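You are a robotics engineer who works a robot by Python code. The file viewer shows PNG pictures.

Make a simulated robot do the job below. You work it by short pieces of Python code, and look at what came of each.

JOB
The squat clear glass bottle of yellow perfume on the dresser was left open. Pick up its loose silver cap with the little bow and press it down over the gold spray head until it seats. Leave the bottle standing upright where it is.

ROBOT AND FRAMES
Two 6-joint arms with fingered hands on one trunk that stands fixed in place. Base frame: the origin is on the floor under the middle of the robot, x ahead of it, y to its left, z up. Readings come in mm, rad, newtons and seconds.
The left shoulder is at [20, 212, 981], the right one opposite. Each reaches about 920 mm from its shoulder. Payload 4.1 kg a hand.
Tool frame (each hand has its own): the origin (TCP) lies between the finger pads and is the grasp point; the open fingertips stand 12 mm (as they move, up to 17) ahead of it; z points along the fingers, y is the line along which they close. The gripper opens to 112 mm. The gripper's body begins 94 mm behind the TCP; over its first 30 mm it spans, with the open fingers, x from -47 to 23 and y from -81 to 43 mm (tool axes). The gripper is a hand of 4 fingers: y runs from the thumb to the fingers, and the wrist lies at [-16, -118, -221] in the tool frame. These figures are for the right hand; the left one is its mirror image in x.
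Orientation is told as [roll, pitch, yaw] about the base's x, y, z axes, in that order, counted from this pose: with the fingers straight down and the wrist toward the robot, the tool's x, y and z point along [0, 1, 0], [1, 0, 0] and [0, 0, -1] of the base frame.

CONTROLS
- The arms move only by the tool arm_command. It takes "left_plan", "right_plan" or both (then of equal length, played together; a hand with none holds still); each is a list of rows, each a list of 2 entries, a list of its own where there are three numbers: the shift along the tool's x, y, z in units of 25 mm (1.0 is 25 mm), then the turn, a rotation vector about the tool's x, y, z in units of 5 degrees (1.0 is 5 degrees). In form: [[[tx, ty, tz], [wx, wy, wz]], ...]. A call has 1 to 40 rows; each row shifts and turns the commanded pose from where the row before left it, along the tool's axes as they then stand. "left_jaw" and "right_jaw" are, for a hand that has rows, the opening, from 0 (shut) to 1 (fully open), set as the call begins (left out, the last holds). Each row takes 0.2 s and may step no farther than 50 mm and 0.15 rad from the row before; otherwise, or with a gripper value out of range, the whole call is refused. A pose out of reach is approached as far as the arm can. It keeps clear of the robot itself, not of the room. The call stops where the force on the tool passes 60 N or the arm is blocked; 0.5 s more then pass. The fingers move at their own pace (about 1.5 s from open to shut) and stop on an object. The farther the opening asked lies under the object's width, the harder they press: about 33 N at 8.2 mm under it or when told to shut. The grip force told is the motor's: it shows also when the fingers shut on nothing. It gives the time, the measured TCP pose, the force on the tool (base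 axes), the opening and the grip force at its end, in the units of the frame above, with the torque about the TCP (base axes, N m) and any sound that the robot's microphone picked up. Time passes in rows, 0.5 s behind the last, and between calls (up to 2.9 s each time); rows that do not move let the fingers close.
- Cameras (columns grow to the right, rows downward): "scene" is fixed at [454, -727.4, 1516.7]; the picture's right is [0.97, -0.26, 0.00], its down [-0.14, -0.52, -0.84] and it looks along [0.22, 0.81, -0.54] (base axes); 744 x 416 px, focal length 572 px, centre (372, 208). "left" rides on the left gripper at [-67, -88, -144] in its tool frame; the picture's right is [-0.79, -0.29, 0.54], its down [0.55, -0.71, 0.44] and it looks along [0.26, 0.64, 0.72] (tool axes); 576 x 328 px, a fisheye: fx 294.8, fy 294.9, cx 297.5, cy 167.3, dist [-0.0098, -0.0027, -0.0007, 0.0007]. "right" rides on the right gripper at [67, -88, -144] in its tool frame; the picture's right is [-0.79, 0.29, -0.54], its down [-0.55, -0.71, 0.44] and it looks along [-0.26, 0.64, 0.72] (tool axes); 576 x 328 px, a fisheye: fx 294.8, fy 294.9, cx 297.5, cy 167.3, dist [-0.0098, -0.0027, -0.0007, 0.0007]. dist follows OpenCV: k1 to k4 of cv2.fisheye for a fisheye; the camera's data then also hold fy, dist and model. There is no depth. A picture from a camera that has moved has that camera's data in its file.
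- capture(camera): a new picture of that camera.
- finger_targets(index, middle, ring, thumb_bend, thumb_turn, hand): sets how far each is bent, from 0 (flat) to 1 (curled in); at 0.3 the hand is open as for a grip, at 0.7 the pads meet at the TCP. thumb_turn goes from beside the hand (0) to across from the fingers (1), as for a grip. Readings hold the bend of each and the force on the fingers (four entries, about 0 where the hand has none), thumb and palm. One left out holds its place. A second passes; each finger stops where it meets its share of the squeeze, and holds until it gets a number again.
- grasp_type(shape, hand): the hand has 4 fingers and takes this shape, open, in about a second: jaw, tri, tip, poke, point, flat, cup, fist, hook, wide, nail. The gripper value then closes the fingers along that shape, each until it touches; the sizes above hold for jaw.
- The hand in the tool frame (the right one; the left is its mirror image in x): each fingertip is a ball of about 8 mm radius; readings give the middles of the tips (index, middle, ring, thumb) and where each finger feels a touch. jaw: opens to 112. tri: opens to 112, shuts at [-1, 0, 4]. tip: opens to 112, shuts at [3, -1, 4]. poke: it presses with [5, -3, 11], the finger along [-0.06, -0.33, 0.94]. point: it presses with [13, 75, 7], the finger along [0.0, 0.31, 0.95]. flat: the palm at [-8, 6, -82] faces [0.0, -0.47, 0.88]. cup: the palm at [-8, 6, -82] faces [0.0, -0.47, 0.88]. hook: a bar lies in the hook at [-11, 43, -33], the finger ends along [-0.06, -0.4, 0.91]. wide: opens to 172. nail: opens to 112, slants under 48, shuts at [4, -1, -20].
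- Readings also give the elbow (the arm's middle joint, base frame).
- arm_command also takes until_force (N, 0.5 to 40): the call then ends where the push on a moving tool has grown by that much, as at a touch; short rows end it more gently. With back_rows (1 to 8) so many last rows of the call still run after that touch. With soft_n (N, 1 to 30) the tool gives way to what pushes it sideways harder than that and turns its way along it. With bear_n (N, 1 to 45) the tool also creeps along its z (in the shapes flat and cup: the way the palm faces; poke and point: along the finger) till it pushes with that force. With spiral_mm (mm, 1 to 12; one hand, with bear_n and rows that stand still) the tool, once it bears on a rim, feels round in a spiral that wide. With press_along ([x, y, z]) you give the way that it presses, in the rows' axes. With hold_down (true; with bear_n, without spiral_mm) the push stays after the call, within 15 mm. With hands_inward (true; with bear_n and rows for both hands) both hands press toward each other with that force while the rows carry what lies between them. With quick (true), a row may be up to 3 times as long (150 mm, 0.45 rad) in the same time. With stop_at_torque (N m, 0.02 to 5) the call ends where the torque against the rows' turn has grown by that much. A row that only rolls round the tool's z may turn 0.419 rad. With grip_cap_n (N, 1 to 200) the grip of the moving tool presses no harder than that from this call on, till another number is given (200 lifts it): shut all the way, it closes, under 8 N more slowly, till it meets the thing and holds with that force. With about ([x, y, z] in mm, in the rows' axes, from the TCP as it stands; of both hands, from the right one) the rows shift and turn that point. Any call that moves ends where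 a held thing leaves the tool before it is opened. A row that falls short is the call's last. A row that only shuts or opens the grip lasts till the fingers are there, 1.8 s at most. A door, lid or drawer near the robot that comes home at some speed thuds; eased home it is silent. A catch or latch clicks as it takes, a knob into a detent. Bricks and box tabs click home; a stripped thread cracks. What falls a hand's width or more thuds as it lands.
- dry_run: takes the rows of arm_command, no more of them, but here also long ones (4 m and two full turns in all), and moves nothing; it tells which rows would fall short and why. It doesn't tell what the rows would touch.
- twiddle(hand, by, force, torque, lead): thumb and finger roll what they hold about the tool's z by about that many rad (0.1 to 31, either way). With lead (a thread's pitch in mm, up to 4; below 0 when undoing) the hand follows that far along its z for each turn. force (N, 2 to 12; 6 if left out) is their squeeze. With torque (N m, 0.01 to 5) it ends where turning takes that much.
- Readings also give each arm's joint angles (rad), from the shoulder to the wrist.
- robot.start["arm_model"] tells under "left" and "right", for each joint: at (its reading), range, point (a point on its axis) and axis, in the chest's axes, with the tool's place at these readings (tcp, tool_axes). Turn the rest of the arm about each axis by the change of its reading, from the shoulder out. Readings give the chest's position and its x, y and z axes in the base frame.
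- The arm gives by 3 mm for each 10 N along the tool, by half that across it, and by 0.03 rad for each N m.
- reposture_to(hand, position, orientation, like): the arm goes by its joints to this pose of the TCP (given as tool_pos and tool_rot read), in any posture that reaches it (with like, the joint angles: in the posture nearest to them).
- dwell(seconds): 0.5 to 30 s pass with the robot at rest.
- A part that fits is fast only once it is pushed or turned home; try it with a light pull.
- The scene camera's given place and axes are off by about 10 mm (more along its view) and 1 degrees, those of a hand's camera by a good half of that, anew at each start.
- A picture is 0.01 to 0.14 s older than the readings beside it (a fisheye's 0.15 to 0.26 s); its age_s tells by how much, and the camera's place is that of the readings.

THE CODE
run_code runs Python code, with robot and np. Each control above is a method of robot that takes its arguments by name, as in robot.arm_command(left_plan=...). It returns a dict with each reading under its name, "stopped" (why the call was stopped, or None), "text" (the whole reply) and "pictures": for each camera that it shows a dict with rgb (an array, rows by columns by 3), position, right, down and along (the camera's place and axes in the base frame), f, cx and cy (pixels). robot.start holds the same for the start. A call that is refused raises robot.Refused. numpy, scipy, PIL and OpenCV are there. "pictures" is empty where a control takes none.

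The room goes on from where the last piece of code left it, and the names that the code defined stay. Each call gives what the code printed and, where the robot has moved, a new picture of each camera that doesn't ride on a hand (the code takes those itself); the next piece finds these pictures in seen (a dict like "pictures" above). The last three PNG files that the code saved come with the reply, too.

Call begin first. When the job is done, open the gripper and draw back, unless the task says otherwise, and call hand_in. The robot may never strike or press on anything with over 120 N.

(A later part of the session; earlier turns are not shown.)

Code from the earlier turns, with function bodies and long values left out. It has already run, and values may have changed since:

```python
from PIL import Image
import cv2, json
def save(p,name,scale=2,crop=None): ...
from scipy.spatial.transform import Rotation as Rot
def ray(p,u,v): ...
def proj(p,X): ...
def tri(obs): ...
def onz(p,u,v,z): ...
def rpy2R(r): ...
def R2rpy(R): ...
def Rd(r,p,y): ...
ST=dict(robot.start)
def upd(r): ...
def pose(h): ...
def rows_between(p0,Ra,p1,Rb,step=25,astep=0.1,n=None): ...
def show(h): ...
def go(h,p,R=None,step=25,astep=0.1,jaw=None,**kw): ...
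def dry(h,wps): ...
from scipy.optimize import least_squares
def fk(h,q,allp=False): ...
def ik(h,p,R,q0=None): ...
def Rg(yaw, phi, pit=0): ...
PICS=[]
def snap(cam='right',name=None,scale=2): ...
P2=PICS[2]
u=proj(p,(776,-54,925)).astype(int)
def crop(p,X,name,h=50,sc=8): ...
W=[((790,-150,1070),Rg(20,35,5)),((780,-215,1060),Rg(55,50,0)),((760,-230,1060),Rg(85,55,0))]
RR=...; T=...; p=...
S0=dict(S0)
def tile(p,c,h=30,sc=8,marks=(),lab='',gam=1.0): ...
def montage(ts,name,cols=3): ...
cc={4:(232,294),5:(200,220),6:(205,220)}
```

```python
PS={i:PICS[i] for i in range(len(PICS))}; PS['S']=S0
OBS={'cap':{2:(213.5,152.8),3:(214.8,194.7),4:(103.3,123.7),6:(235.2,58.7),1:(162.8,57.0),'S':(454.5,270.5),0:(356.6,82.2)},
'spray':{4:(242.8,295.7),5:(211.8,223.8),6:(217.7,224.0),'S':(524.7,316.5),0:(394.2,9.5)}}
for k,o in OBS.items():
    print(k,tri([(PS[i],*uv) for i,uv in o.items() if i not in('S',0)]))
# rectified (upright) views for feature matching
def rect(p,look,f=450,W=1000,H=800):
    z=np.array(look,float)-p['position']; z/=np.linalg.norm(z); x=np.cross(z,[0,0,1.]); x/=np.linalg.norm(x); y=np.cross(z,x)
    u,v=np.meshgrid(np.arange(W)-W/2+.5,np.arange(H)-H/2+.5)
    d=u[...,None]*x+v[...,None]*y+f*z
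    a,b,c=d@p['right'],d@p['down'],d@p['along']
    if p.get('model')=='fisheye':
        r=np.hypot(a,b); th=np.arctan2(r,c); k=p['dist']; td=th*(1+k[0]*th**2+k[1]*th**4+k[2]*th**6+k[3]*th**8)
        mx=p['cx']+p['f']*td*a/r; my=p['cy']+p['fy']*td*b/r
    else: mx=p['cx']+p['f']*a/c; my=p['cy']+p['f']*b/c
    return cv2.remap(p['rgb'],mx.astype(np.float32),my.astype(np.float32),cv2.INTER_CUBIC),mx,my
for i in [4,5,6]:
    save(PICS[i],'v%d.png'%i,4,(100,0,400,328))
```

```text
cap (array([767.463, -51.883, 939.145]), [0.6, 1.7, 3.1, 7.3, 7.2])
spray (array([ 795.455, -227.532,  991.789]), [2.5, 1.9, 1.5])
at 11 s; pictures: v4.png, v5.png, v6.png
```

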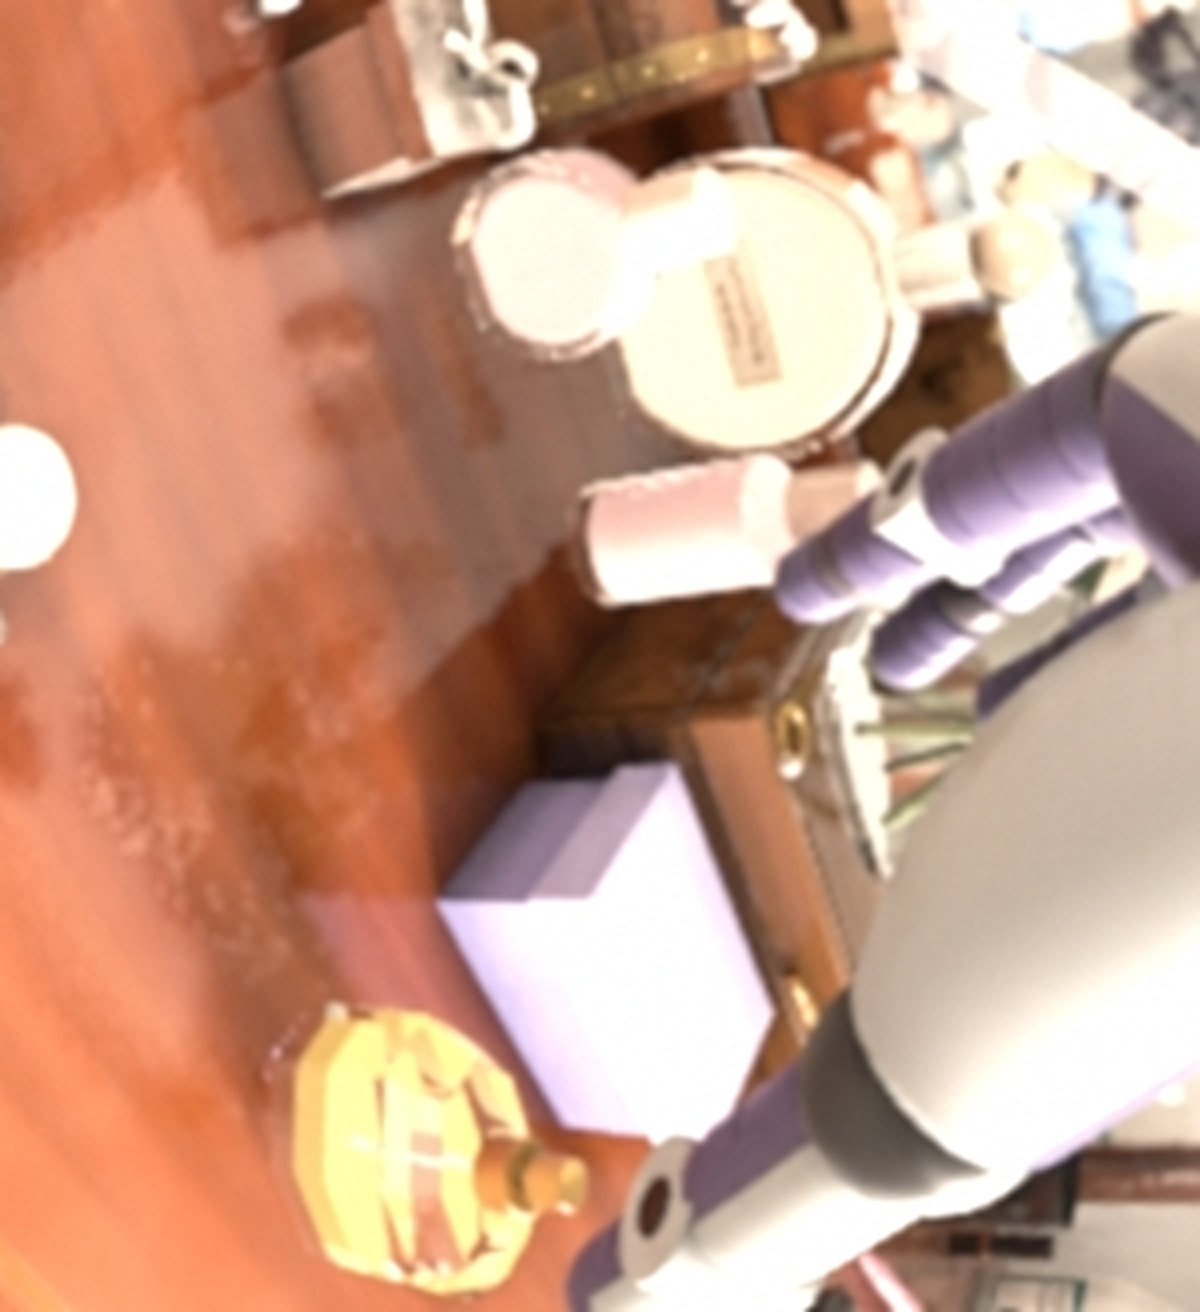

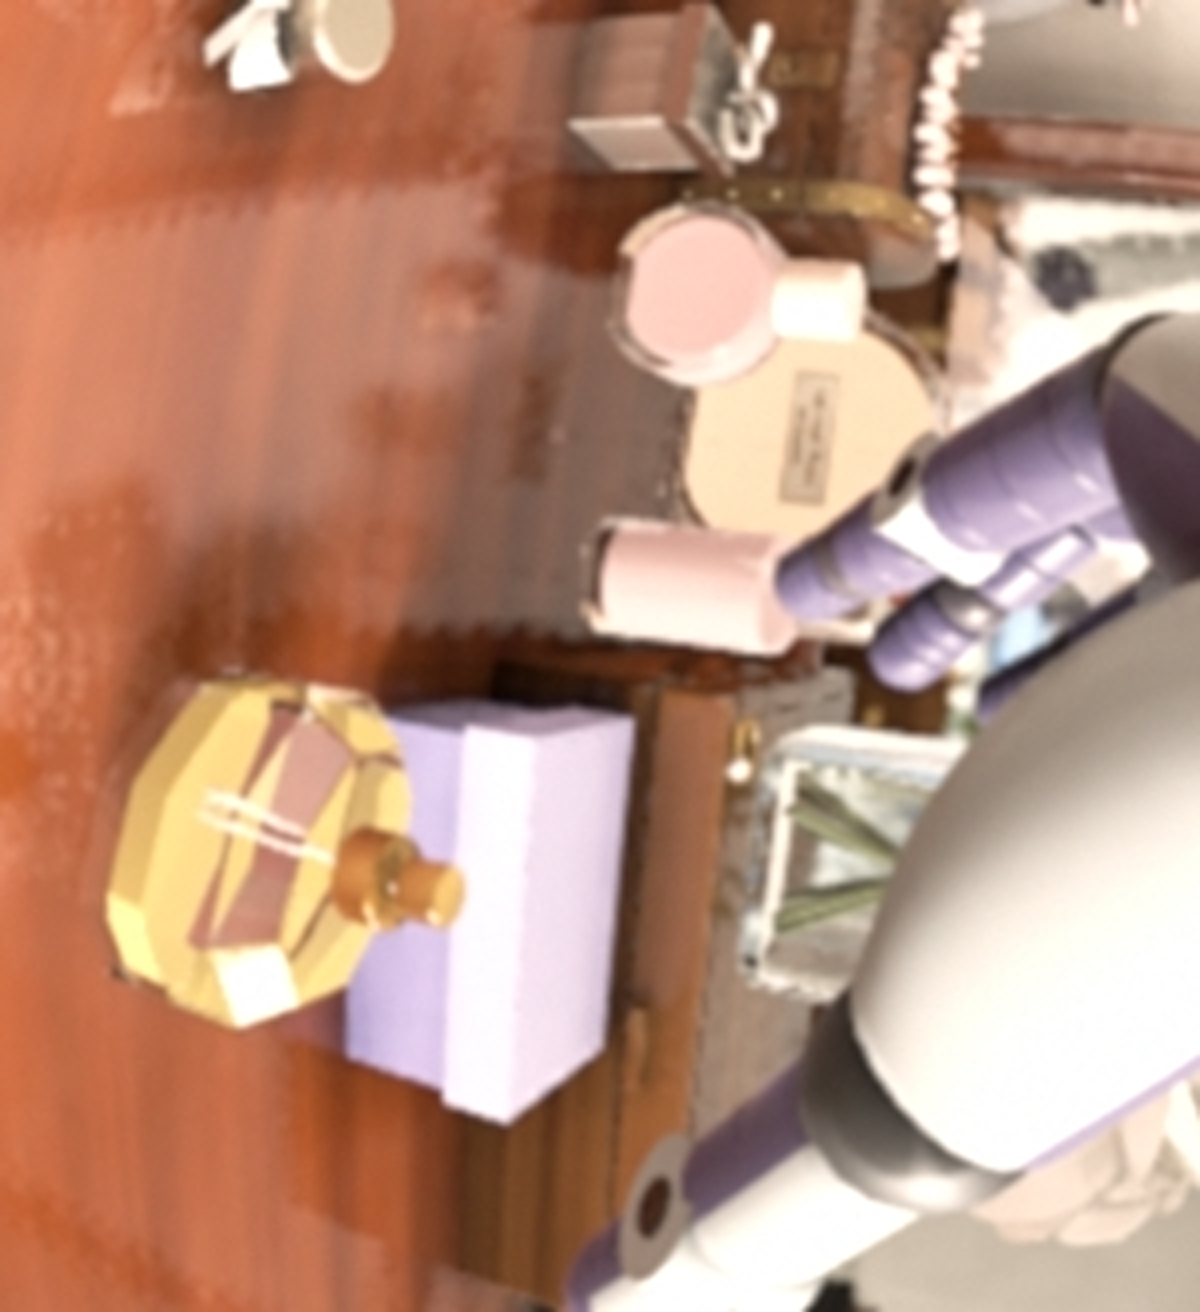

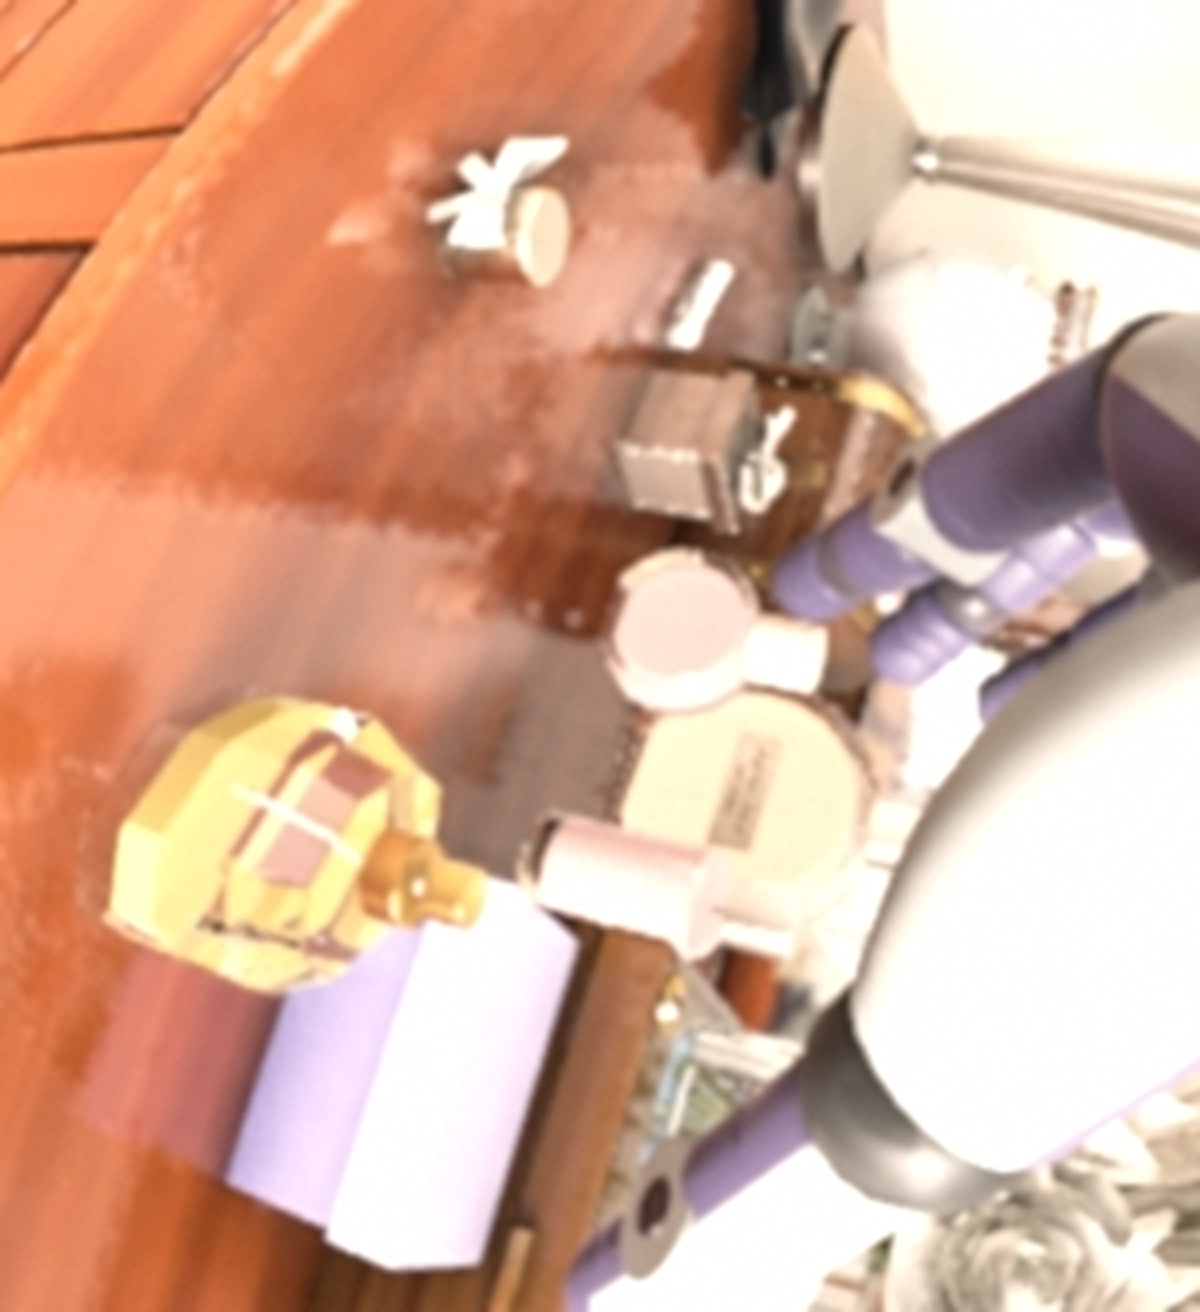

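```python
def q4(X,Y): return (100+X/4-.5,Y/4-.5)
def q2(X,Y): return (X/2-.5,Y/2-.5)
OBS.update({
'B1':{4:q4(670,763),5:q4(633,717),6:q4(578,942),'S':(593.1,294.5),1:(130+680/6-.5,20+88/6-.5)},
'B2':{4:q4(773,1015),5:q4(603,1050),6:q4(477,1265),1:(130+908/6-.5,20+186/6-.5),'S':(650,345)},
'B3':{5:q4(508,1124),6:q4(397,1270)},
'B4':{4:q4(563,1127),5:q4(349,1056),6:q4(229,1184),1:(130+832/6-.5,20+364/6-.5),'S':(603,386)},
'B5':{4:q4(592,896),5:q4(534,737),'S':(557.5,306.1),0:(320+283/6-.5,113/6-.5)},
'B6':{4:q4(440,902),'S':(400+772/5-.5,230+527/5-.5),0:(320+338/6-.5,209/6-.5)},
'gem':{4:q4(792,768),5:q4(739,770),6:q4(666,1011),1:(130+743/6-.5,20+27/6-.5)},
'label':{4:q4(742,320),5:q4(810,438),6:q4(745,792)},
'sb':{4:q4(325,193),5:q4(571,123),6:q4(620,447),'S':(516.9,249.9),2:q2(506,246),3:q2(538,373)},
'd1':{2:q2(182,425),3:q2(72,364),5:q2(59,85),6:q2(170,78),1:q2(301,274),0:q2(827,275)},
'd2':{2:q2(203,483),3:q2(58,443),5:q2(42,160),6:q2(127,128),1:q2(333,283),0:q2(846,245)},
})
TIPS=[((12.5,63,4.2),q4(810,587)),((-11,64.2,4.4),q4(903,657)),((-0.1,-64,1.6),q4(603,1283))]
CAL={'right':np.zeros(6),'left':np.zeros(6),'scene':np.zeros(6)}
def cor(p,c=None):
    if c is None: c=CAL[p['cam']]
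    A=np.array([p['right'],p['down'],p['along']]).T
    U,_,Vt=np.linalg.svd(A); A=U@Vt
    B=A@Rot.from_rotvec(np.radians(c[3:6])).as_matrix()
    q=dict(p); q['position']=p['position']+A@c[:3]; q['right'],q['down'],q['along']=B.T
    return q
def BA(wt=1.0,verbose=True):
    names=list(OBS); X0=np.array([tri([(cor(PS[i]),*uv) for i,uv in OBS[k].items()])[0] for k in names])
    def f(x,rep=False):
        cal={'right':x[:6],'left':x[6:12],'scene':x[12:18]}; X=x[18:].reshape(-1,3)
        C={i:cor(p,cal[p['cam']]) for i,p in PS.items()}; r=[]
        for k,Xk in zip(names,X):
            e={i:proj(C[i],Xk)-uv for i,uv in OBS[k].items()}
            if rep: print(k,Xk.round(1),{i:v.round(1).tolist() for i,v in e.items()})
            for v in e.values(): r+=list(v/.5)
        p=PS[4]
        for t,uv in TIPS:
            e=proj(C[4],p['tp']+p['tR']@np.array(t))-uv
            if rep: print('tip',e)
            r+=list(e*wt)
        for c,s in [('right',(4,.5)),('left',(4,.5)),('scene',(10,1))]:
            r+=list(cal[c][:3]/s[0])+list(cal[c][3:]/s[1])
        return np.array(r)
    s=least_squares(f,np.r_[CAL['right'],CAL['left'],CAL['scene'],X0.ravel()],loss='soft_l1',f_scale=2)
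    CAL.update({'right':s.x[:6],'left':s.x[6:12],'scene':s.x[12:18]})
    if verbose: f(s.x,True)
    print(CAL); return dict(zip(names,s.x[18:].reshape(-1,3)))
PT=BA()
```

```text
cap [768.2 -55.6 941.2] {2: [0.6, -0.3], 3: [-0.3, -0.5], 4: [-0.3, 2.0], 6: [0.9, 2.5], 1: [-1.0, 0.1], 'S': [0.1, 0.1], 0: [-0.7, 0.6]}
spray [ 791.4 -230.6  994.5] {4: [-0.4, 0.1], 5: [1.2, 0.0], 6: [-0.5, -0.3], 'S': [0.1, 0.4], 0: [-0.1, -0.9]}
B1 [ 922.1 -189.3  971.2] {4: [-0.3, 0.4], 5: [0.5, -0.1], 6: [-0.5, 0.2], 'S': [0.1, -0.2], 1: [-0.6, -0.5]}
B2 [ 936.  -293.8  972. ] {4: [-0.2, -0.5], 5: [-0.1, 0.3], 6: [-0.5, 0.6], 1: [0.2, -0.7], 'S': [-0.3, -0.4]}
B3 [ 875.  -303.1  973.2] {5: [1.0, 0.2], 6: [-0.8, -0.4]}
B4 [ 877.5 -299.9  917.8] {4: [1.7, -0.5], 5: [0.3, 0.1], 6: [-1.0, -0.6], 1: [0.9, -1.1], 'S': [-0.6, 0.5]}
B5 [ 862.8 -198.9  970.7] {4: [-2.0, 0.8], 5: [1.1, -0.4], 'S': [1.3, -0.2], 0: [0.5, 0.1]}
B6 [ 864.1 -201.1  918.1] {4: [-0.1, -0.1], 'S': [0.1, -0.1], 0: [0.4, -0.3]}
gem [ 935.3 -199.6 1002.2] {4: [-1.4, 0.2], 5: [0.6, -0.0], 6: [0.1, 0.5], 1: [-0.4, -0.5]}
label [1024.1  -70.8  981.8] {4: [-2.9, -0.0], 5: [0.7, 0.1], 6: [0.3, 0.5]}
sb [906.   -0.1 918.2] {4: [-2.6, 1.3], 5: [2.2, 0.3], 6: [-0.4, 2.1], 'S': [-0.2, 0.0], 2: [2.6, -0.6], 3: [-0.2, -2.2]}
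d1 [707.4 -89.5 742.8] {2: [-1.0, -0.6], 3: [-1.8, -0.1], 5: [0.3, 0.1], 6: [0.5, 0.9], 1: [0.2, -0.3], 0: [0.0, -0.7]}
d2 [ 714.6 -132.1  740.6] {2: [-1.9, 0.1], 3: [-1.2, 0.6], 5: [0.7, -0.2], 6: [1.8, 0.7], 1: [0.6, -0.2], 0: [-0.0, 1.3]}
tip [ 0.404 -1.867]
tip [ 1.601 -3.651]
tip [11.492 -1.347]
{'right': array([ 3.156, -2.842, -3.541, -1.698, -0.049,  1.232]), 'left': array([-2.007,  3.623, -5.759,  0.041,  0.382,  0.935]), 'scene': array([ 6.426,  7.378, 22.134,  0.756, -0.487, -0.559])}
at 11 s; pictures: none, as the robot has not moved
```

```python
TIPS_all=TIPS; TIPS=TIPS_all[:2]
PT=BA(0.5)
for i in [1,2,3,4,5,6]:
    p=PS[i]; A=np.array([p['right'],p['down'],p['along']]).T
    print(i,p['tR'].T@(p['position']-p['tp']),(p['tR'].T@A).T.ravel(),p['age_s'])
p=cor(PS[6])
ms=[]
for t in ST['right_fingertips']:
    X=p['tp']+p['tR']@np.array(t); ms.append(proj(p,X)); print(t,ms[-1])
montage([tile(p,m,30,8,marks=ms) for m in [ms[0],ms[1],ms[3]]],'a.png')
```

```text
cap [767.7 -56.  938.5] {2: [0.5, 0.0], 3: [-0.0, -1.1], 4: [0.0, 2.6], 6: [0.5, 1.4], 1: [-1.1, 0.5], 'S': [-0.0, 0.1], 0: [-0.5, 0.8]}
spray [ 791.3 -231.5  991.4] {4: [0.1, 0.1], 5: [1.2, -0.1], 6: [-0.9, -0.8], 'S': [0.1, 0.5], 0: [-0.0, -0.9]}
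B1 [ 922.4 -190.3  968.7] {4: [0.1, 0.5], 5: [0.4, -0.2], 6: [-0.7, -0.0], 'S': [0.2, -0.2], 1: [-0.6, -0.4]}
B2 [ 936.1 -295.1  969.4] {4: [-0.0, -0.6], 5: [-0.2, 0.2], 6: [-0.6, 0.6], 1: [0.2, -0.5], 'S': [-0.4, -0.5]}
B3 [ 874.7 -304.1  970.6] {5: [1.1, 0.2], 6: [-0.8, -0.4]}
B4 [ 877.6 -301.1  915. ] {4: [2.0, -0.6], 5: [0.2, 0.1], 6: [-1.2, -0.5], 1: [0.8, -0.9], 'S': [-0.6, 0.4]}
B5 [ 863.  -199.8  967.9] {4: [-1.6, 0.9], 5: [1.0, -0.6], 'S': [1.4, -0.2], 0: [0.5, 0.1]}
B6 [ 864.3 -201.8  914.9] {4: [-0.0, -0.2], 'S': [0.0, -0.0], 0: [0.4, -0.2]}
gem [ 935.9 -200.7  999.8] {4: [-1.0, 0.2], 5: [0.6, -0.1], 6: [-0.0, 0.4], 1: [-0.3, -0.4]}
label [1025.5  -71.6  980.1] {4: [-2.1, 0.0], 5: [0.8, 0.1], 6: [0.2, 0.5]}
sb [906.   -0.9 916.2] {4: [-2.1, 1.6], 5: [2.1, 0.0], 6: [-0.8, 1.6], 'S': [-0.1, -0.0], 2: [2.7, -0.4], 3: [-0.0, -2.4]}
d1 [708.4 -89.6 739.6] {2: [-0.6, -0.5], 3: [-1.4, -0.0], 5: [0.3, -0.2], 6: [0.1, 0.8], 1: [0.1, -0.4], 0: [-0.1, -0.8]}
d2 [ 715.6 -132.3  736.7] {2: [-1.6, 0.2], 3: [-0.8, 0.6], 5: [0.6, -0.3], 6: [1.1, 0.6], 1: [0.4, -0.2], 0: [-0.1, 1.2]}
tip [ 4.226 -2.597]
tip [ 5.222 -4.408]
{'right': array([-0.842, -2.875, -3.551, -1.828,  0.236,  1.309]), 'left': array([-0.673,  4.152, -4.128,  0.06 ,  0.338,  1.139]), 'scene': array([ 5.164, 11.202, 19.937,  0.847, -0.453, -0.618])}
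1 [  67.431  -88.816 -143.7  ] [-0.792  0.287 -0.539 -0.553 -0.71   0.435 -0.258  0.643  0.721] 0.239
2 [  68.036  -87.62  -143.511] [-0.793  0.289 -0.537 -0.553 -0.71   0.435 -0.256  0.642  0.723] 0.231
3 [  66.88   -88.456 -144.183] [-0.792  0.288 -0.538 -0.553 -0.711  0.434 -0.258  0.641  0.723] 0.245
4 [  66.932  -88.225 -143.328] [-0.792  0.287 -0.539 -0.553 -0.711  0.434 -0.259  0.642  0.722] 0.234
5 [  68.539  -86.633 -143.868] [-0.794  0.285 -0.536 -0.551 -0.71   0.438 -0.256  0.643  0.721] 0.219
6 [  66.879  -87.398 -142.847] [-0.793  0.287 -0.537 -0.553 -0.71   0.436 -0.257  0.643  0.722] 0.243
[12.5, 63.0, 3.9] [306.975 144.366]
[-11.0, 64.2, 4.4] [331.1   160.281]
[-34.5, 64.5, 0.3] [356.86  173.548]
[-0.2, -63.9, 1.2] [268.917 320.248]
at 11 s; pictures: a.png
```

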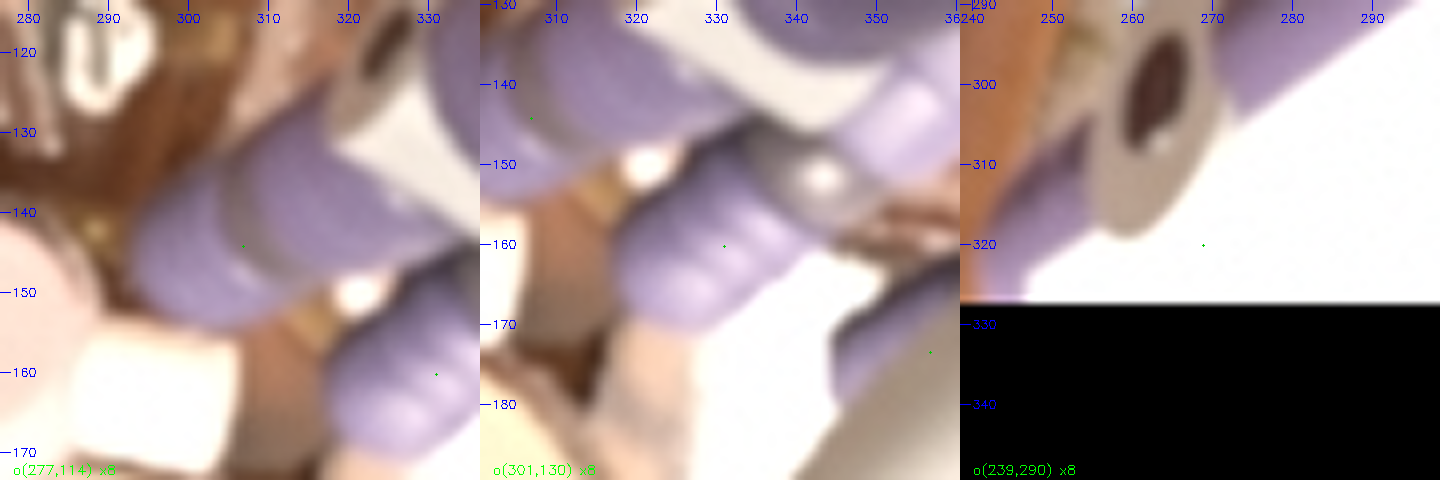

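```python
def t_(o,sc): return lambda X,Y:(o[0]+X/sc-.5,o[1]+Y/sc-.5)
a3=t_((155,146),8);a2=t_((176,121),6);a4=t_((63,98),6);a6=t_((194,22),6);aS=t_((420,243),6)
BOW={'Atop':{3:a3(440,130),2:a2(143,88),4:a4(87,50),6:a6(286,79),'S':aS(117,131)},
'Btop':{3:a3(352,595),2:a2(207,323),4:a4(222,365),6:a6(191,238),'S':aS(194,224)},
'Bbot':{3:a3(212,570),2:a2(140,342),6:a6(109,231),'S':aS(187,276)},
'knot':{3:a3(292,355),2:a2(128,220),4:a4(117,232),'S':aS(140,214)},
'tailB':{3:a3(150,450),2:a2(88,302),6:a6(79,191)},
'cap':OBS['cap']}
# remove each view's common offset by using the cap top as reference
for k,o in BOW.items():
    ob=[]
    for i,uv in o.items():
        c=cor(PS[i]); d=proj(c,PT['cap'])-OBS['cap'][i]; ob.append((c,*(np.array(uv)+d)))
    X,e=tri(ob); print(k,(X-PT['cap']).round(1),e)
```

```text
Atop [-19.8  18.8   2. ] [0.5, 1.1, 1.0, 1.1, 0.5]
Btop [-13.5 -22.9   1.3] [0.1, 0.0, 1.0, 1.0, 0.3]
Bbot [-13.8 -23.3 -14.8] [0.1, 0.2, 0.4, 0.4]
knot [-18.7  -2.9  -8.6] [0.6, 0.4, 1.2, 1.5]
tailB [-15.  -13.8 -25.3] [0.2, 0.6, 0.5]
cap [-0. -0.  0.] [0.0, 0.0, 0.0, 0.0, 0.0, 0.0, 0.0]
at 11 s; pictures: none, as the robot has not moved
```

```python
go('right',(700,-150,1090),Rg(70,45,0))
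ts=[]
for sh in ['tip','nail','tri']:
    upd(robot.grasp_type(shape=sh,hand='right'))
    for w in [45,28]:
        r=upd(robot.arm_command(right_plan=[[[0,0,0],[0,0,0]]]*6,right_jaw=w/112))
        print(sh,w,ST['right_gripper_width'],ST['right_fingertips'],ST['right_bend'])
        p=snap('right'); ts.append(tile(p,(310,215),105,2,lab=sh+str(w)))
montage(ts,'a.png')
```

```text
right pos [700.8, -149.2, 1091.8] rot [-44.9   0.2  70.2] F [1.0, -0.1, -0.3] M [0.03, 0.0, 0.03] w 111.9 g 0.2 ff [0.1, 0.0, 0.1, 0.0, 0.1, 0.0] stop None
tip 45 44.9 [[9.4, 29.2, 5.5], [-10.5, -14.8, -35.2], [-26.7, -21.1, -44.8], [-0.2, -30.3, 3.3]] [0.54, 0.91, 0.94, 0.55, 1.0]
pic 7 right [ 530.  -182.4 1145.9] [ 0.868  0.37  -0.331]
tip 28 27.8 [[8.9, 20.5, 4.4], [-10.9, -15.6, -34.4], [-26.7, -21.1, -44.8], [-0.4, -23.6, 3.2]] [0.6, 0.91, 0.94, 0.6, 1.0]
pic 8 right [ 530.  -182.4 1145.9] [ 0.868  0.37  -0.331]
nail 45 44.7 [[9.0, 28.8, -18.2], [-11.3, -14.7, -34.6], [-27.3, -21.5, -46.0], [0.9, -29.9, -17.9]] [0.63, 0.91, 0.94, 0.43, 1.0]
pic 9 right [ 530.  -182.4 1145.9] [ 0.868  0.37  -0.331]
nail 28 28.0 [[9.4, 21.6, -18.8], [-11.6, -16.4, -35.0], [-27.1, -22.7, -44.6], [1.5, -22.9, -21.9]] [0.72, 0.91, 0.94, 0.5, 1.0]
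pic 10 right [ 530.  -182.4 1145.9] [ 0.868  0.37  -0.331]
tri 45 45.9 [[8.5, 30.2, 4.2], [-11.6, 29.6, 4.2], [-27.4, -21.2, -45.4], [0.1, -30.9, 2.8]] [0.54, 0.54, 0.94, 0.53, 1.0]
pic 11 right [ 530.  -182.4 1145.9] [ 0.868  0.37  -0.331]
tri 28 25.7 [[7.3, 21.6, 3.8], [-10.8, 22.3, 4.6], [-27.7, -21.9, -45.3], [-0.5, -22.1, 4.3]] [0.6, 0.6, 0.94, 0.61, 1.0]
pic 12 right [ 530.  -182.4 1145.9] [ 0.868  0.37  -0.331]
at 29 s; pictures: scene, a.png
```

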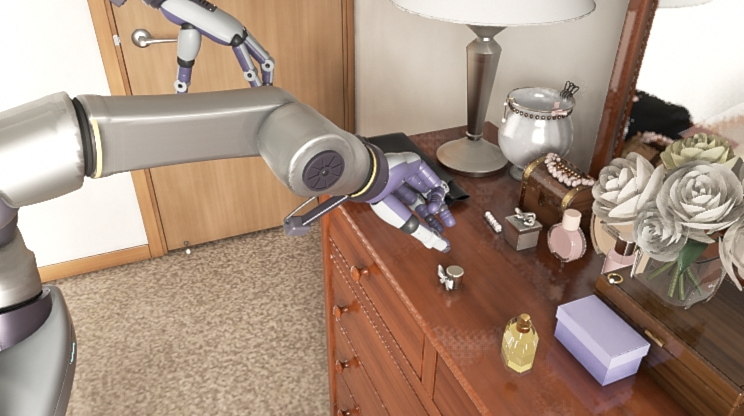

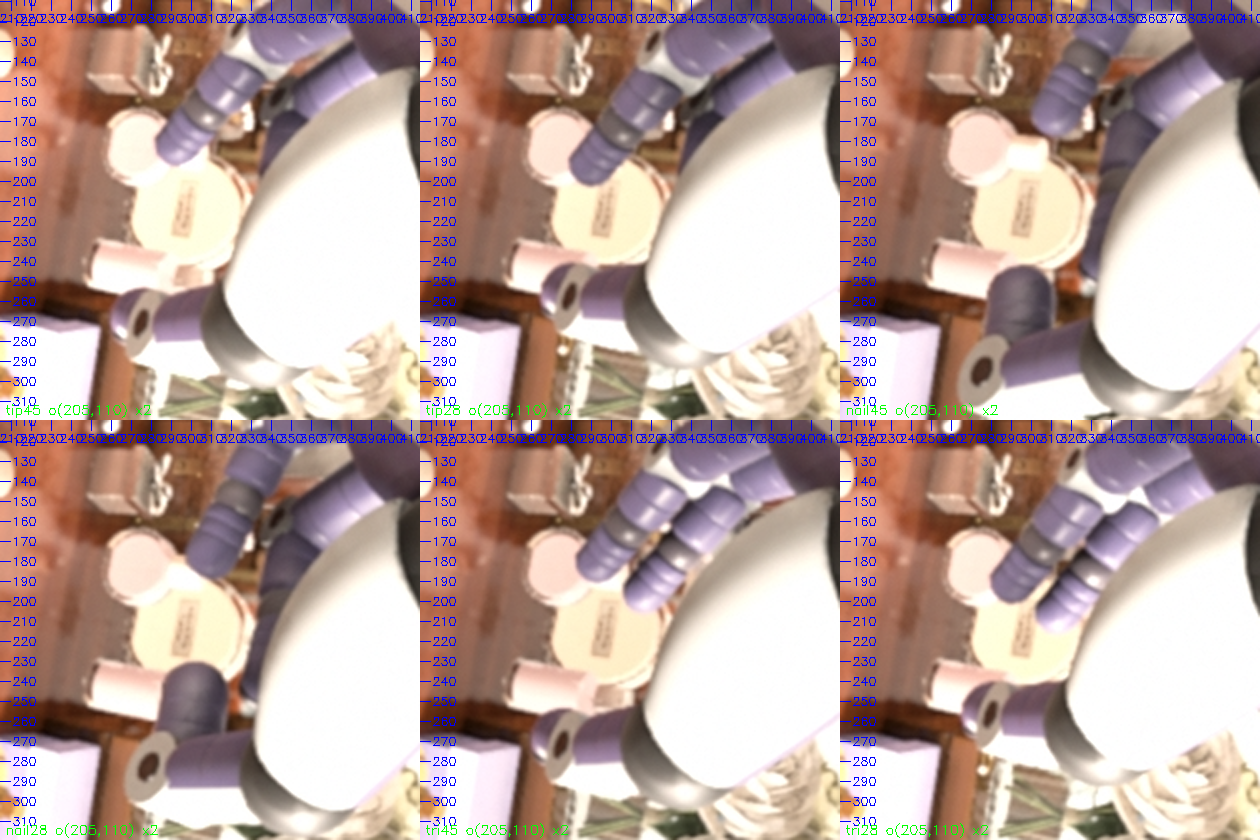

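```python
def tool_onx(p,u,v,x):
    o,d=ray(cor(p),u,v); o=p['tR'].T@(o-p['tp']); d=p['tR'].T@d
    return (o+d*(x-o[0])/d[0]).round(1)
p=PICS[8]
print('tip index',tool_onx(p,290,193.5,9),tool_onx(p,305,174,10),tool_onx(p,329,145,11))
print('tip thumb hub',tool_onx(p,279,258.5,11))
p=PICS[10]
print('nail index',tool_onx(p,311,178,9.4),tool_onx(p,325,147.5,10.5))
print('nail thumb',tool_onx(p,302.5,245,1.5),tool_onx(p,279,286.5,12))
ts=[]
for i,tp in [(8,[[8.9,20.5,4.4],[-.4,-23.6,3.2]]),(10,[[9.4,21.6,-18.8],[1.5,-22.9,-21.9]]),(12,[[7.3,21.6,3.8],[-10.8,22.3,4.6],[-.5,-22.1,4.3]])]:
    p=cor(PICS[i]); ms=[proj(p,p['tp']+p['tR']@np.array(t)) for t in tp]; print(ms)
    ts.append(tile(p,(310,220),85,3,marks=ms))
montage(ts,'a.png')
```

```text
tip index [ 9.  21.6 12. ] [10.  30.  -4.4] [ 11.   40.5 -28.6]
tip thumb hub [ 11.  -33.8  -9.9]
nail index [  9.4  21.8 -14.1] [ 10.5  42.3 -23.1]
nail thumb [  1.5 -21.5 -13.2] [ 12.  -52.1 -22.7]
[array([295.466, 190.874]), array([289.176, 255.278])]
[array([315.253, 175.256]), array([310.743, 243.784])]
[array([298.299, 190.452]), array([318.842, 203.067]), array([289.071, 253.509])]
at 29 s; pictures: a.png
```

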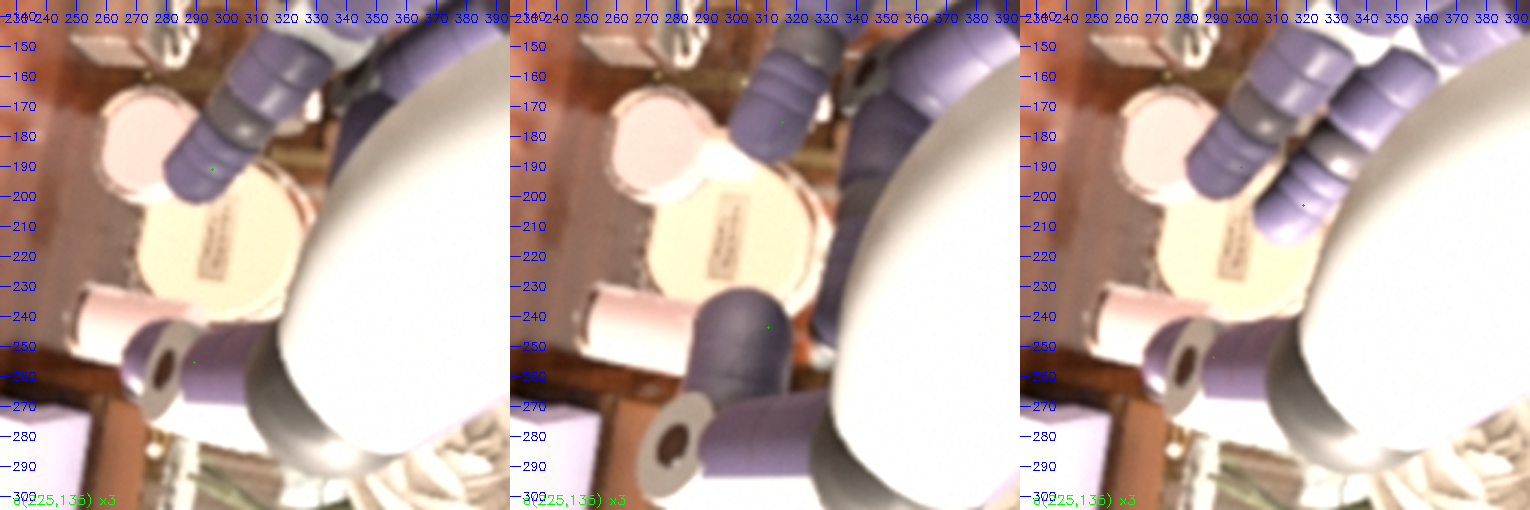

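```python
for i in [7,10]:
    p=PICS[i]; A=np.array([p['right'],p['down'],p['along']]).T
    print(i,p['tR'].T@(p['position']-p['tp']),(p['tR'].T@A).T.ravel())
ts=[]
for i,tp in [(9,[[9.0,28.8,-18.2],[.9,-29.9,-17.9]]),(10,[[9.4,21.6,-18.8],[1.5,-22.9,-21.9]]),(8,[[8.9,20.5,4.4]]),(12,[[-10.8,22.3,4.6]])]:
    p=cor(PICS[i])
    for t in tp:
        m=proj(p,p['tp']+p['tR']@np.array(t)); ts.append(tile(p,m-[5,0],22,10,marks=[m],lab=str(i)))
montage(ts,'a.png')
p=PICS[10]
for uv in [(355,165),(347,190),(343,215),(338,240)]: print(tool_onx(p,uv[0]+6,uv[1]-2,-11))
```

```text
7 [  68.123  -88.928 -143.905] [-0.792  0.285 -0.539 -0.552 -0.712  0.434 -0.26   0.642  0.722]
10 [  68.123  -88.928 -143.905] [-0.792  0.285 -0.539 -0.552 -0.712  0.434 -0.26   0.642  0.722]
[-11.   36.9 -35.3]
[-11.   18.4 -31.8]
[-11.   -0.  -32.7]
[-11.  -16.3 -32.9]
at 29 s; pictures: a.png
```

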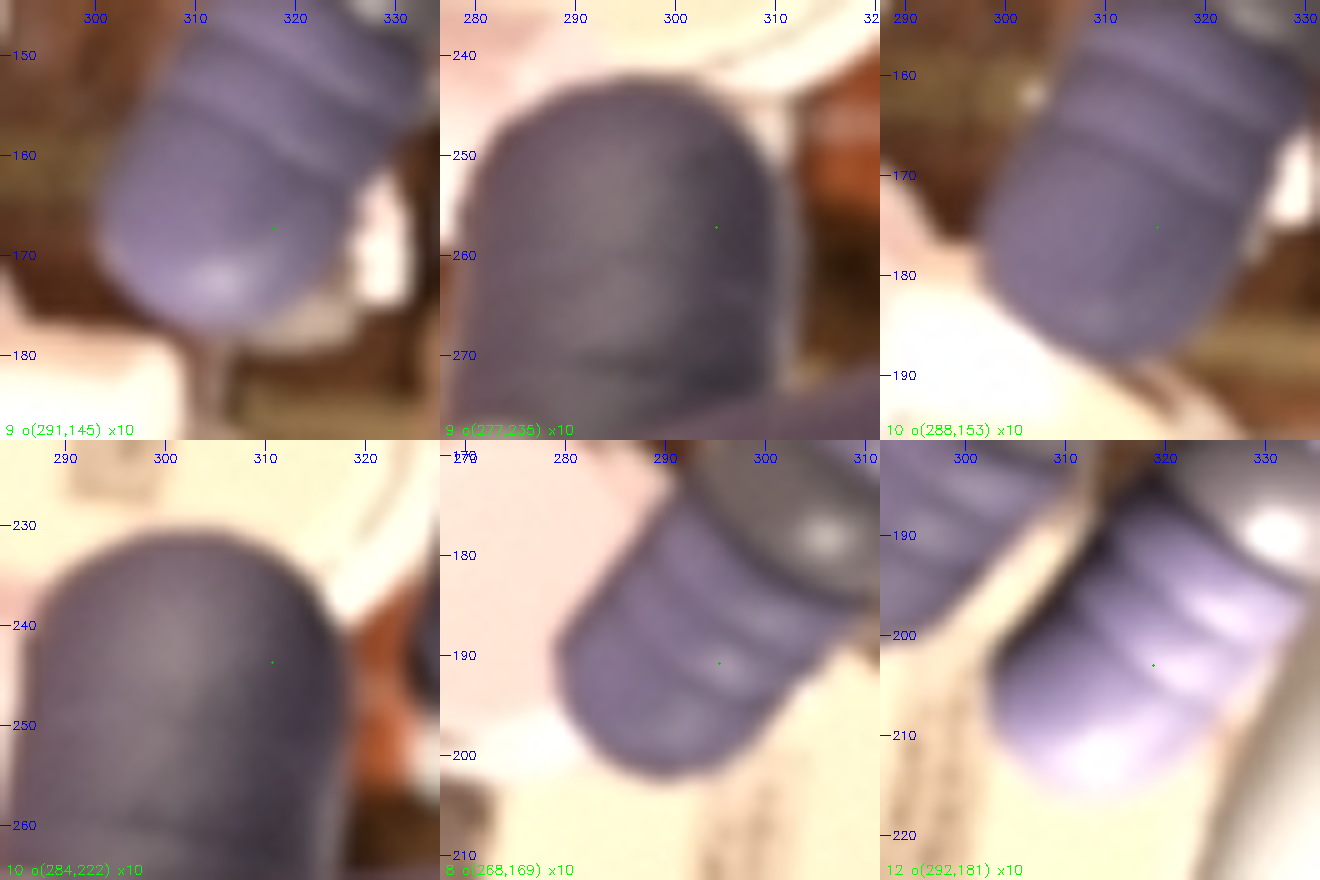

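```python
MOUNT={}
for h,ids in [('right',[1,2,3,4,5,6,7]),('left',[0])]:
    ps=[PICS[i]['tR'].T@(PICS[i]['position']-PICS[i]['tp']) for i in ids]
    As=np.mean([PICS[i]['tR'].T@np.array([PICS[i]['right'],PICS[i]['down'],PICS[i]['along']]).T for i in ids],0)
    U,_,Vt=np.linalg.svd(As); MOUNT[h]=(np.mean(ps,0),U@Vt)
MOUNT['right']=(np.array([67.2,-88,-143.8]),MOUNT['right'][1])
Mx=np.diag([-1,1,1.]); MOUNT['left']=(Mx@MOUNT['right'][0],Mx@MOUNT['right'][1]@Mx); print(MOUNT)
def fuse(p):
    # average the camera's own pose reading with the one from the tool pose
    if p['cam']=='scene': return p
    m,A=MOUNT[p['cam']]; q=dict(p)
    A1=np.array([p['right'],p['down'],p['along']]).T; A2=p['tR']@A
    U,_,Vt=np.linalg.svd(A1+A2); B=U@Vt
    q['position']=(p['position']+p['tp']+p['tR']@m)/2; q['right'],q['down'],q['along']=B.T
    q['tR']=B@A.T; q['tp']=q['position']-q['tR']@m
    return q
def toolcam(h):
    p=dict(PICS[1 if h=='right' else 0]); m,A=MOUNT[h]; p['position']=m; p['right'],p['down'],p['along']=A.T; return p
PS={i:fuse(PICS[i]) for i in range(7)}; PS['S']=S0
TIPS=[((12.5,63,4.2),(304,145.5)),((-11,64.2,4.4),(328,162)),((9.0,28.8,-18.2),(312.3,166.3)),((.9,-29.9,-17.9),(295.2,258.2)),((9.4,21.6,-18.8),(310.3,176.5)),((1.5,-22.9,-21.9),(302.3,246.3)),((8.9,20.5,4.4),(290.5,190.8)),((-10.8,22.3,4.6),(314,204.7))]
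DP={}
def BA(wt=0.6,verbose=True):
    names=list(OBS); X0=np.array([tri([(cor(PS[i]),*uv) for i,uv in OBS[k].items()])[0] for k in names])
    ids=[i for i in PS if PS[i]['cam']!='scene' and any(i in o for o in OBS.values())]; n=18+6*len(ids); tc=toolcam('right')
    def f(x,rep=False):
        cal={'right':x[:6],'left':x[6:12],'scene':x[12:18]}; X=x[n:].reshape(-1,3); dp=dict(zip(ids,x[18:n].reshape(-1,6)))
        C={i:cor(PS[i],cal[PS[i]['cam']]+dp.get(i,0)) for i in ids+['S']}; r=[]
        for k,Xk in zip(names,X):
            e={i:proj(C[i],Xk)-uv for i,uv in OBS[k].items()}
            if rep: print(k,Xk.round(1),{i:v.round(1).tolist() for i,v in e.items()})
            for v in e.values(): r+=list(v/.5)
        c=cor(tc,cal['right'])
        for t,uv in TIPS:
            e=proj(c,t)-uv
            if rep: print('tip',e.round(1),end=' ')
            r+=list(e*wt)
        for c,s in [('right',(4,.6)),('left',(4,.6)),('scene',(10,1))]:
            r+=list(cal[c][:3]/s[0])+list(cal[c][3:]/s[1])
        for i in ids:
            r+=list(dp[i][:3]/.6)+list(dp[i][3:]/.12)
            DP[i]=dp[i].copy()
        return np.array(r)
    s=least_squares(f,np.r_[CAL['right'],CAL['left'],CAL['scene'],np.zeros(n-18),X0.ravel()],loss='soft_l1',f_scale=2)
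    CAL.update({'right':s.x[:6],'left':s.x[6:12],'scene':s.x[12:18]})
    f(s.x,verbose)
    print(CAL); print(DP); return dict(zip(names,s.x[n:].reshape(-1,3)))
PT=BA()
```

```text
{'right': (array([  67.2,  -88. , -143.8]), array([[-0.793, -0.553, -0.258],
       [ 0.287, -0.711,  0.642],
       [-0.538,  0.435,  0.722]])), 'left': (array([ -67.2,  -88. , -143.8]), array([[-0.793,  0.553,  0.258],
       [-0.287, -0.711,  0.642],
       [ 0.538,  0.435,  0.722]]))}
cap [768.3 -57.  941.2] {2: [0.0, 0.2], 3: [0.0, 0.2], 4: [0.1, 0.0], 6: [0.7, 0.3], 1: [-0.9, 0.7], 'S': [-0.0, 0.0], 0: [-0.1, 1.0]}
spray [ 793.9 -231.8  995.3] {4: [-0.2, 0.1], 5: [0.2, -0.0], 6: [0.0, -0.3], 'S': [0.1, 0.5], 0: [-0.2, -1.0]}
B1 [ 924.9 -189.6  972.7] {4: [0.9, 0.2], 5: [-0.3, -0.1], 6: [-0.3, -0.3], 'S': [0.2, -0.2], 1: [-0.3, 0.0]}
B2 [ 940.3 -294.1  973.7] {4: [0.2, -0.6], 5: [-0.7, 0.2], 6: [-0.1, 0.3], 1: [0.4, -0.1], 'S': [-0.3, -0.4]}
B3 [ 879.4 -304.   974.4] {5: [0.3, 0.1], 6: [-0.3, -0.2]}
B4 [ 881.8 -301.   919.3] {4: [1.9, -0.8], 5: [-0.2, 0.2], 6: [-0.5, -0.4], 1: [1.0, -0.5], 'S': [-0.5, 0.2]}
B5 [ 865.  -199.7  972.3] {4: [-1.0, 0.8], 5: [0.4, -0.4], 'S': [1.2, -0.4], 0: [0.3, -0.0]}
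B6 [ 866.5 -202.4  918.8] {4: [0.1, -0.3], 'S': [-0.1, 0.1], 0: [0.4, -0.2]}
gem [ 939.  -199.7 1003.5] {4: [-0.1, 0.0], 5: [-0.2, -0.1], 6: [0.3, 0.2], 1: [-0.0, -0.0]}
label [1027.6  -70.1  983.3] {4: [-0.3, -0.1], 5: [-0.0, 0.4], 6: [0.3, -0.1]}
sb [906.2  -1.  918.5] {4: [-0.8, 0.4], 5: [0.7, 0.0], 6: [-1.0, 0.5], 'S': [-0.2, 0.1], 2: [2.1, -0.0], 3: [0.2, -0.9]}
d1 [711.4 -91.6 741.9] {2: [-0.4, -0.5], 3: [-0.5, 0.0], 5: [0.1, 0.0], 6: [-0.1, 0.3], 1: [-0.1, -0.4], 0: [-0.1, -0.7]}
d2 [ 719.  -134.3  739.2] {2: [-1.5, 0.3], 3: [-0.2, 0.6], 5: [0.3, -0.2], 6: [0.9, 0.3], 1: [0.2, -0.1], 0: [-0.2, 1.3]}
tip [-1.1 -0.7] tip [-0.8 -1.2] tip [0.4 1.6] tip [1.7 0.4] tip [-0.4 -0.6] tip [ 1.5 -1.3] tip [-0.3  0.9] tip [-0.1 -0.3] {'right': array([ 1.613, -0.762, -2.322, -1.263,  0.322,  0.728]), 'left': array([-0.992,  3.422, -4.434,  0.246,  0.232,  0.716]), 'scene': array([10.007,  3.067, 15.819,  0.379, -0.78 , -1.159])}
{0: array([-0.022,  0.071, -0.087,  0.01 ,  0.009,  0.025]), 1: array([ 0.041, -0.121, -0.138,  0.151,  0.07 , -0.013]), 2: array([-0.027, -0.033, -0.653, -0.038, -0.074,  0.164]), 3: array([-0.209,  0.269, -0.872,  0.028, -0.202, -0.16 ]), 4: array([-0.328,  0.25 ,  0.233,  0.082,  0.015, -0.382]), 5: array([ 0.831, -0.306,  0.406, -0.051,  0.159,  0.277]), 6: array([-0.489,  0.138,  0.887, -0.457,  0.009,  0.09 ])}
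at 29 s; pictures: none, as the robot has not moved
```

```python
CT=np.array([5.45,-.65,-20.3]); UT=np.array([7.9,44.5,3.1]); UT/=np.linalg.norm(UT)
def Rp(az,phi,slope=0,ut=None):
    ut=UT if ut is None else ut
    Ra=Rot.align_vectors([[0,1,0]],[ut])[0].as_matrix()
    return Rd(0,0,az)@Rot.from_euler('x',-slope,degrees=True).as_matrix()@Rot.from_euler('y',-phi,degrees=True).as_matrix()@Ra
def tcp(P,R): return np.array(P,float)-R@CT
print(Rp(98.5,45)@UT,Rp(98.5,45,4)@UT)
def wd(P,R):
    w=tcp(P,R)+R@np.array([-16,-118,-221]); return np.linalg.norm(w-[20,-212,981])
for phi in [35,40,45,50]:
    out=[]
    for az in [90,98.5]:
        R=Rp(az,phi); q,e=ik('right',tcp((768,-57,935),R),R); out.append('cap%d el%.2f e%d w%d'%(az,q[3],e,wd((768,-57,935),R)))
    for az in [30,45,60,75]:
        R=Rp(az,phi); q,e=ik('right',tcp((794,-232,1020),R),R); out.append('bot%d el%.2f e%d w%d'%(az,q[3],e,wd((794,-232,1020),R)))
    print(phi,out)
    R=Rp(98.5,phi)
    for nm,pt in [('thumb hub',(11.5,-52,-26)),('cam',(67,-88,-144)),('thenar',(26,-40,-60)),('mid',(-11,0,-33))]: print('   ',nm,(R@(np.array(pt)-CT)).round())
for phi in [40,43,46,50]:
    R=Rp(98.5,phi);R2=Rp(50,phi); print(phi)
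    dry('right',[(tcp((768,-57,1000),R),R),(tcp((768,-57,935),R),R),(tcp((768,-57,1040),R),R),(tcp((794,-232,1040),R2),R2),(tcp((794,-232,985),R2),R2)])
```

```text
[-0.148  0.989  0.   ] [-0.147  0.987  0.07 ]
35 ['cap90 el0.48 e0 w647', 'cap98 el0.12 e6 w667', 'bot30 el1.09 e0 w634', 'bot45 el0.98 e0 w634', 'bot60 el0.60 e0 w647', 'bot75 el0.16 e10 w673']
    thumb hub [ -6. -51.  -7.]
    cam [-117. -102.   53.]
    thenar [-38. -44.  15.]
    mid [ 6. -2. 20.]
40 ['cap90 el0.67 e0 w632', 'cap98 el0.33 e0 w652', 'bot30 el1.18 e0 w625', 'bot45 el1.20 e0 w621', 'bot60 el0.80 e0 w632', 'bot75 el0.16 e0 w657']
    thumb hub [ -5. -51.  -8.]
    cam [-121. -102.   41.]
    thenar [-39. -44.  11.]
    mid [ 5. -2. 20.]
45 ['cap90 el0.78 e0 w618', 'cap98 el0.56 e0 w639', 'bot30 el1.25 e0 w616', 'bot45 el1.29 e0 w609', 'bot60 el0.95 e0 w618', 'bot75 el0.56 e0 w642']
    thumb hub [ -5. -51.  -9.]
    cam [-124. -103.   29.]
    thenar [-39. -44.   7.]
    mid [ 3. -3. 20.]
50 ['cap90 el0.86 e0 w605', 'cap98 el0.68 e0 w626', 'bot30 el1.29 e0 w608', 'bot45 el1.30 e0 w598', 'bot60 el1.07 e0 w605', 'bot75 el0.71 e0 w628']
    thumb hub [ -4. -51. -10.]
    cam [-126. -103.   17.]
    thenar [-40. -44.   3.]
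    mid [ 1. -3. 21.]
40
right hand would fall short: row 3, 6, 7, 8 (row 3: the arm is stretched; short by 9.0 mm and 0.017 rad; another posture of the arm reaches the last pose)
right fingertips at the last pose, as now bent (base frame): [[821.0, -224.0, 967.0], [830.0, -236.0, 979.0], [780.0, -259.0, 1019.0], [794.0, -260.0, 965.0]]
43
right hand would fall short: row 7 (row 7: the arm is stretched; short by 28.0 mm and 0.0 rad; another posture of the arm reaches the last pose)
right fingertips at the last pose, as now bent (base frame): [[821.0, -225.0, 967.0], [830.0, -237.0, 980.0], [778.0, -258.0, 1019.0], [794.0, -261.0, 965.0]]
46
right hand would fall short: row 11, 12 (row 11: the arm can't take that pose from this posture; short by 30.0 mm and 0.14 rad; another posture of the arm reaches the last pose)
right fingertips at the last pose, as now bent (base frame): [[822.0, -225.0, 969.0], [830.0, -236.0, 982.0], [777.0, -256.0, 1019.0], [795.0, -261.0, 967.0]]
50
right hand would fall short: row 11, 12 (row 11: the arm can't take that pose from this posture; short by 47.0 mm and 0.209 rad; another posture of the arm reaches the last pose)
right fingertips at the last pose, as now bent (base frame): [[823.0, -226.0, 969.0], [830.0, -237.0, 984.0], [775.0, -255.0, 1019.0], [796.0, -262.0, 968.0]]
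at 29 s; pictures: scene
```

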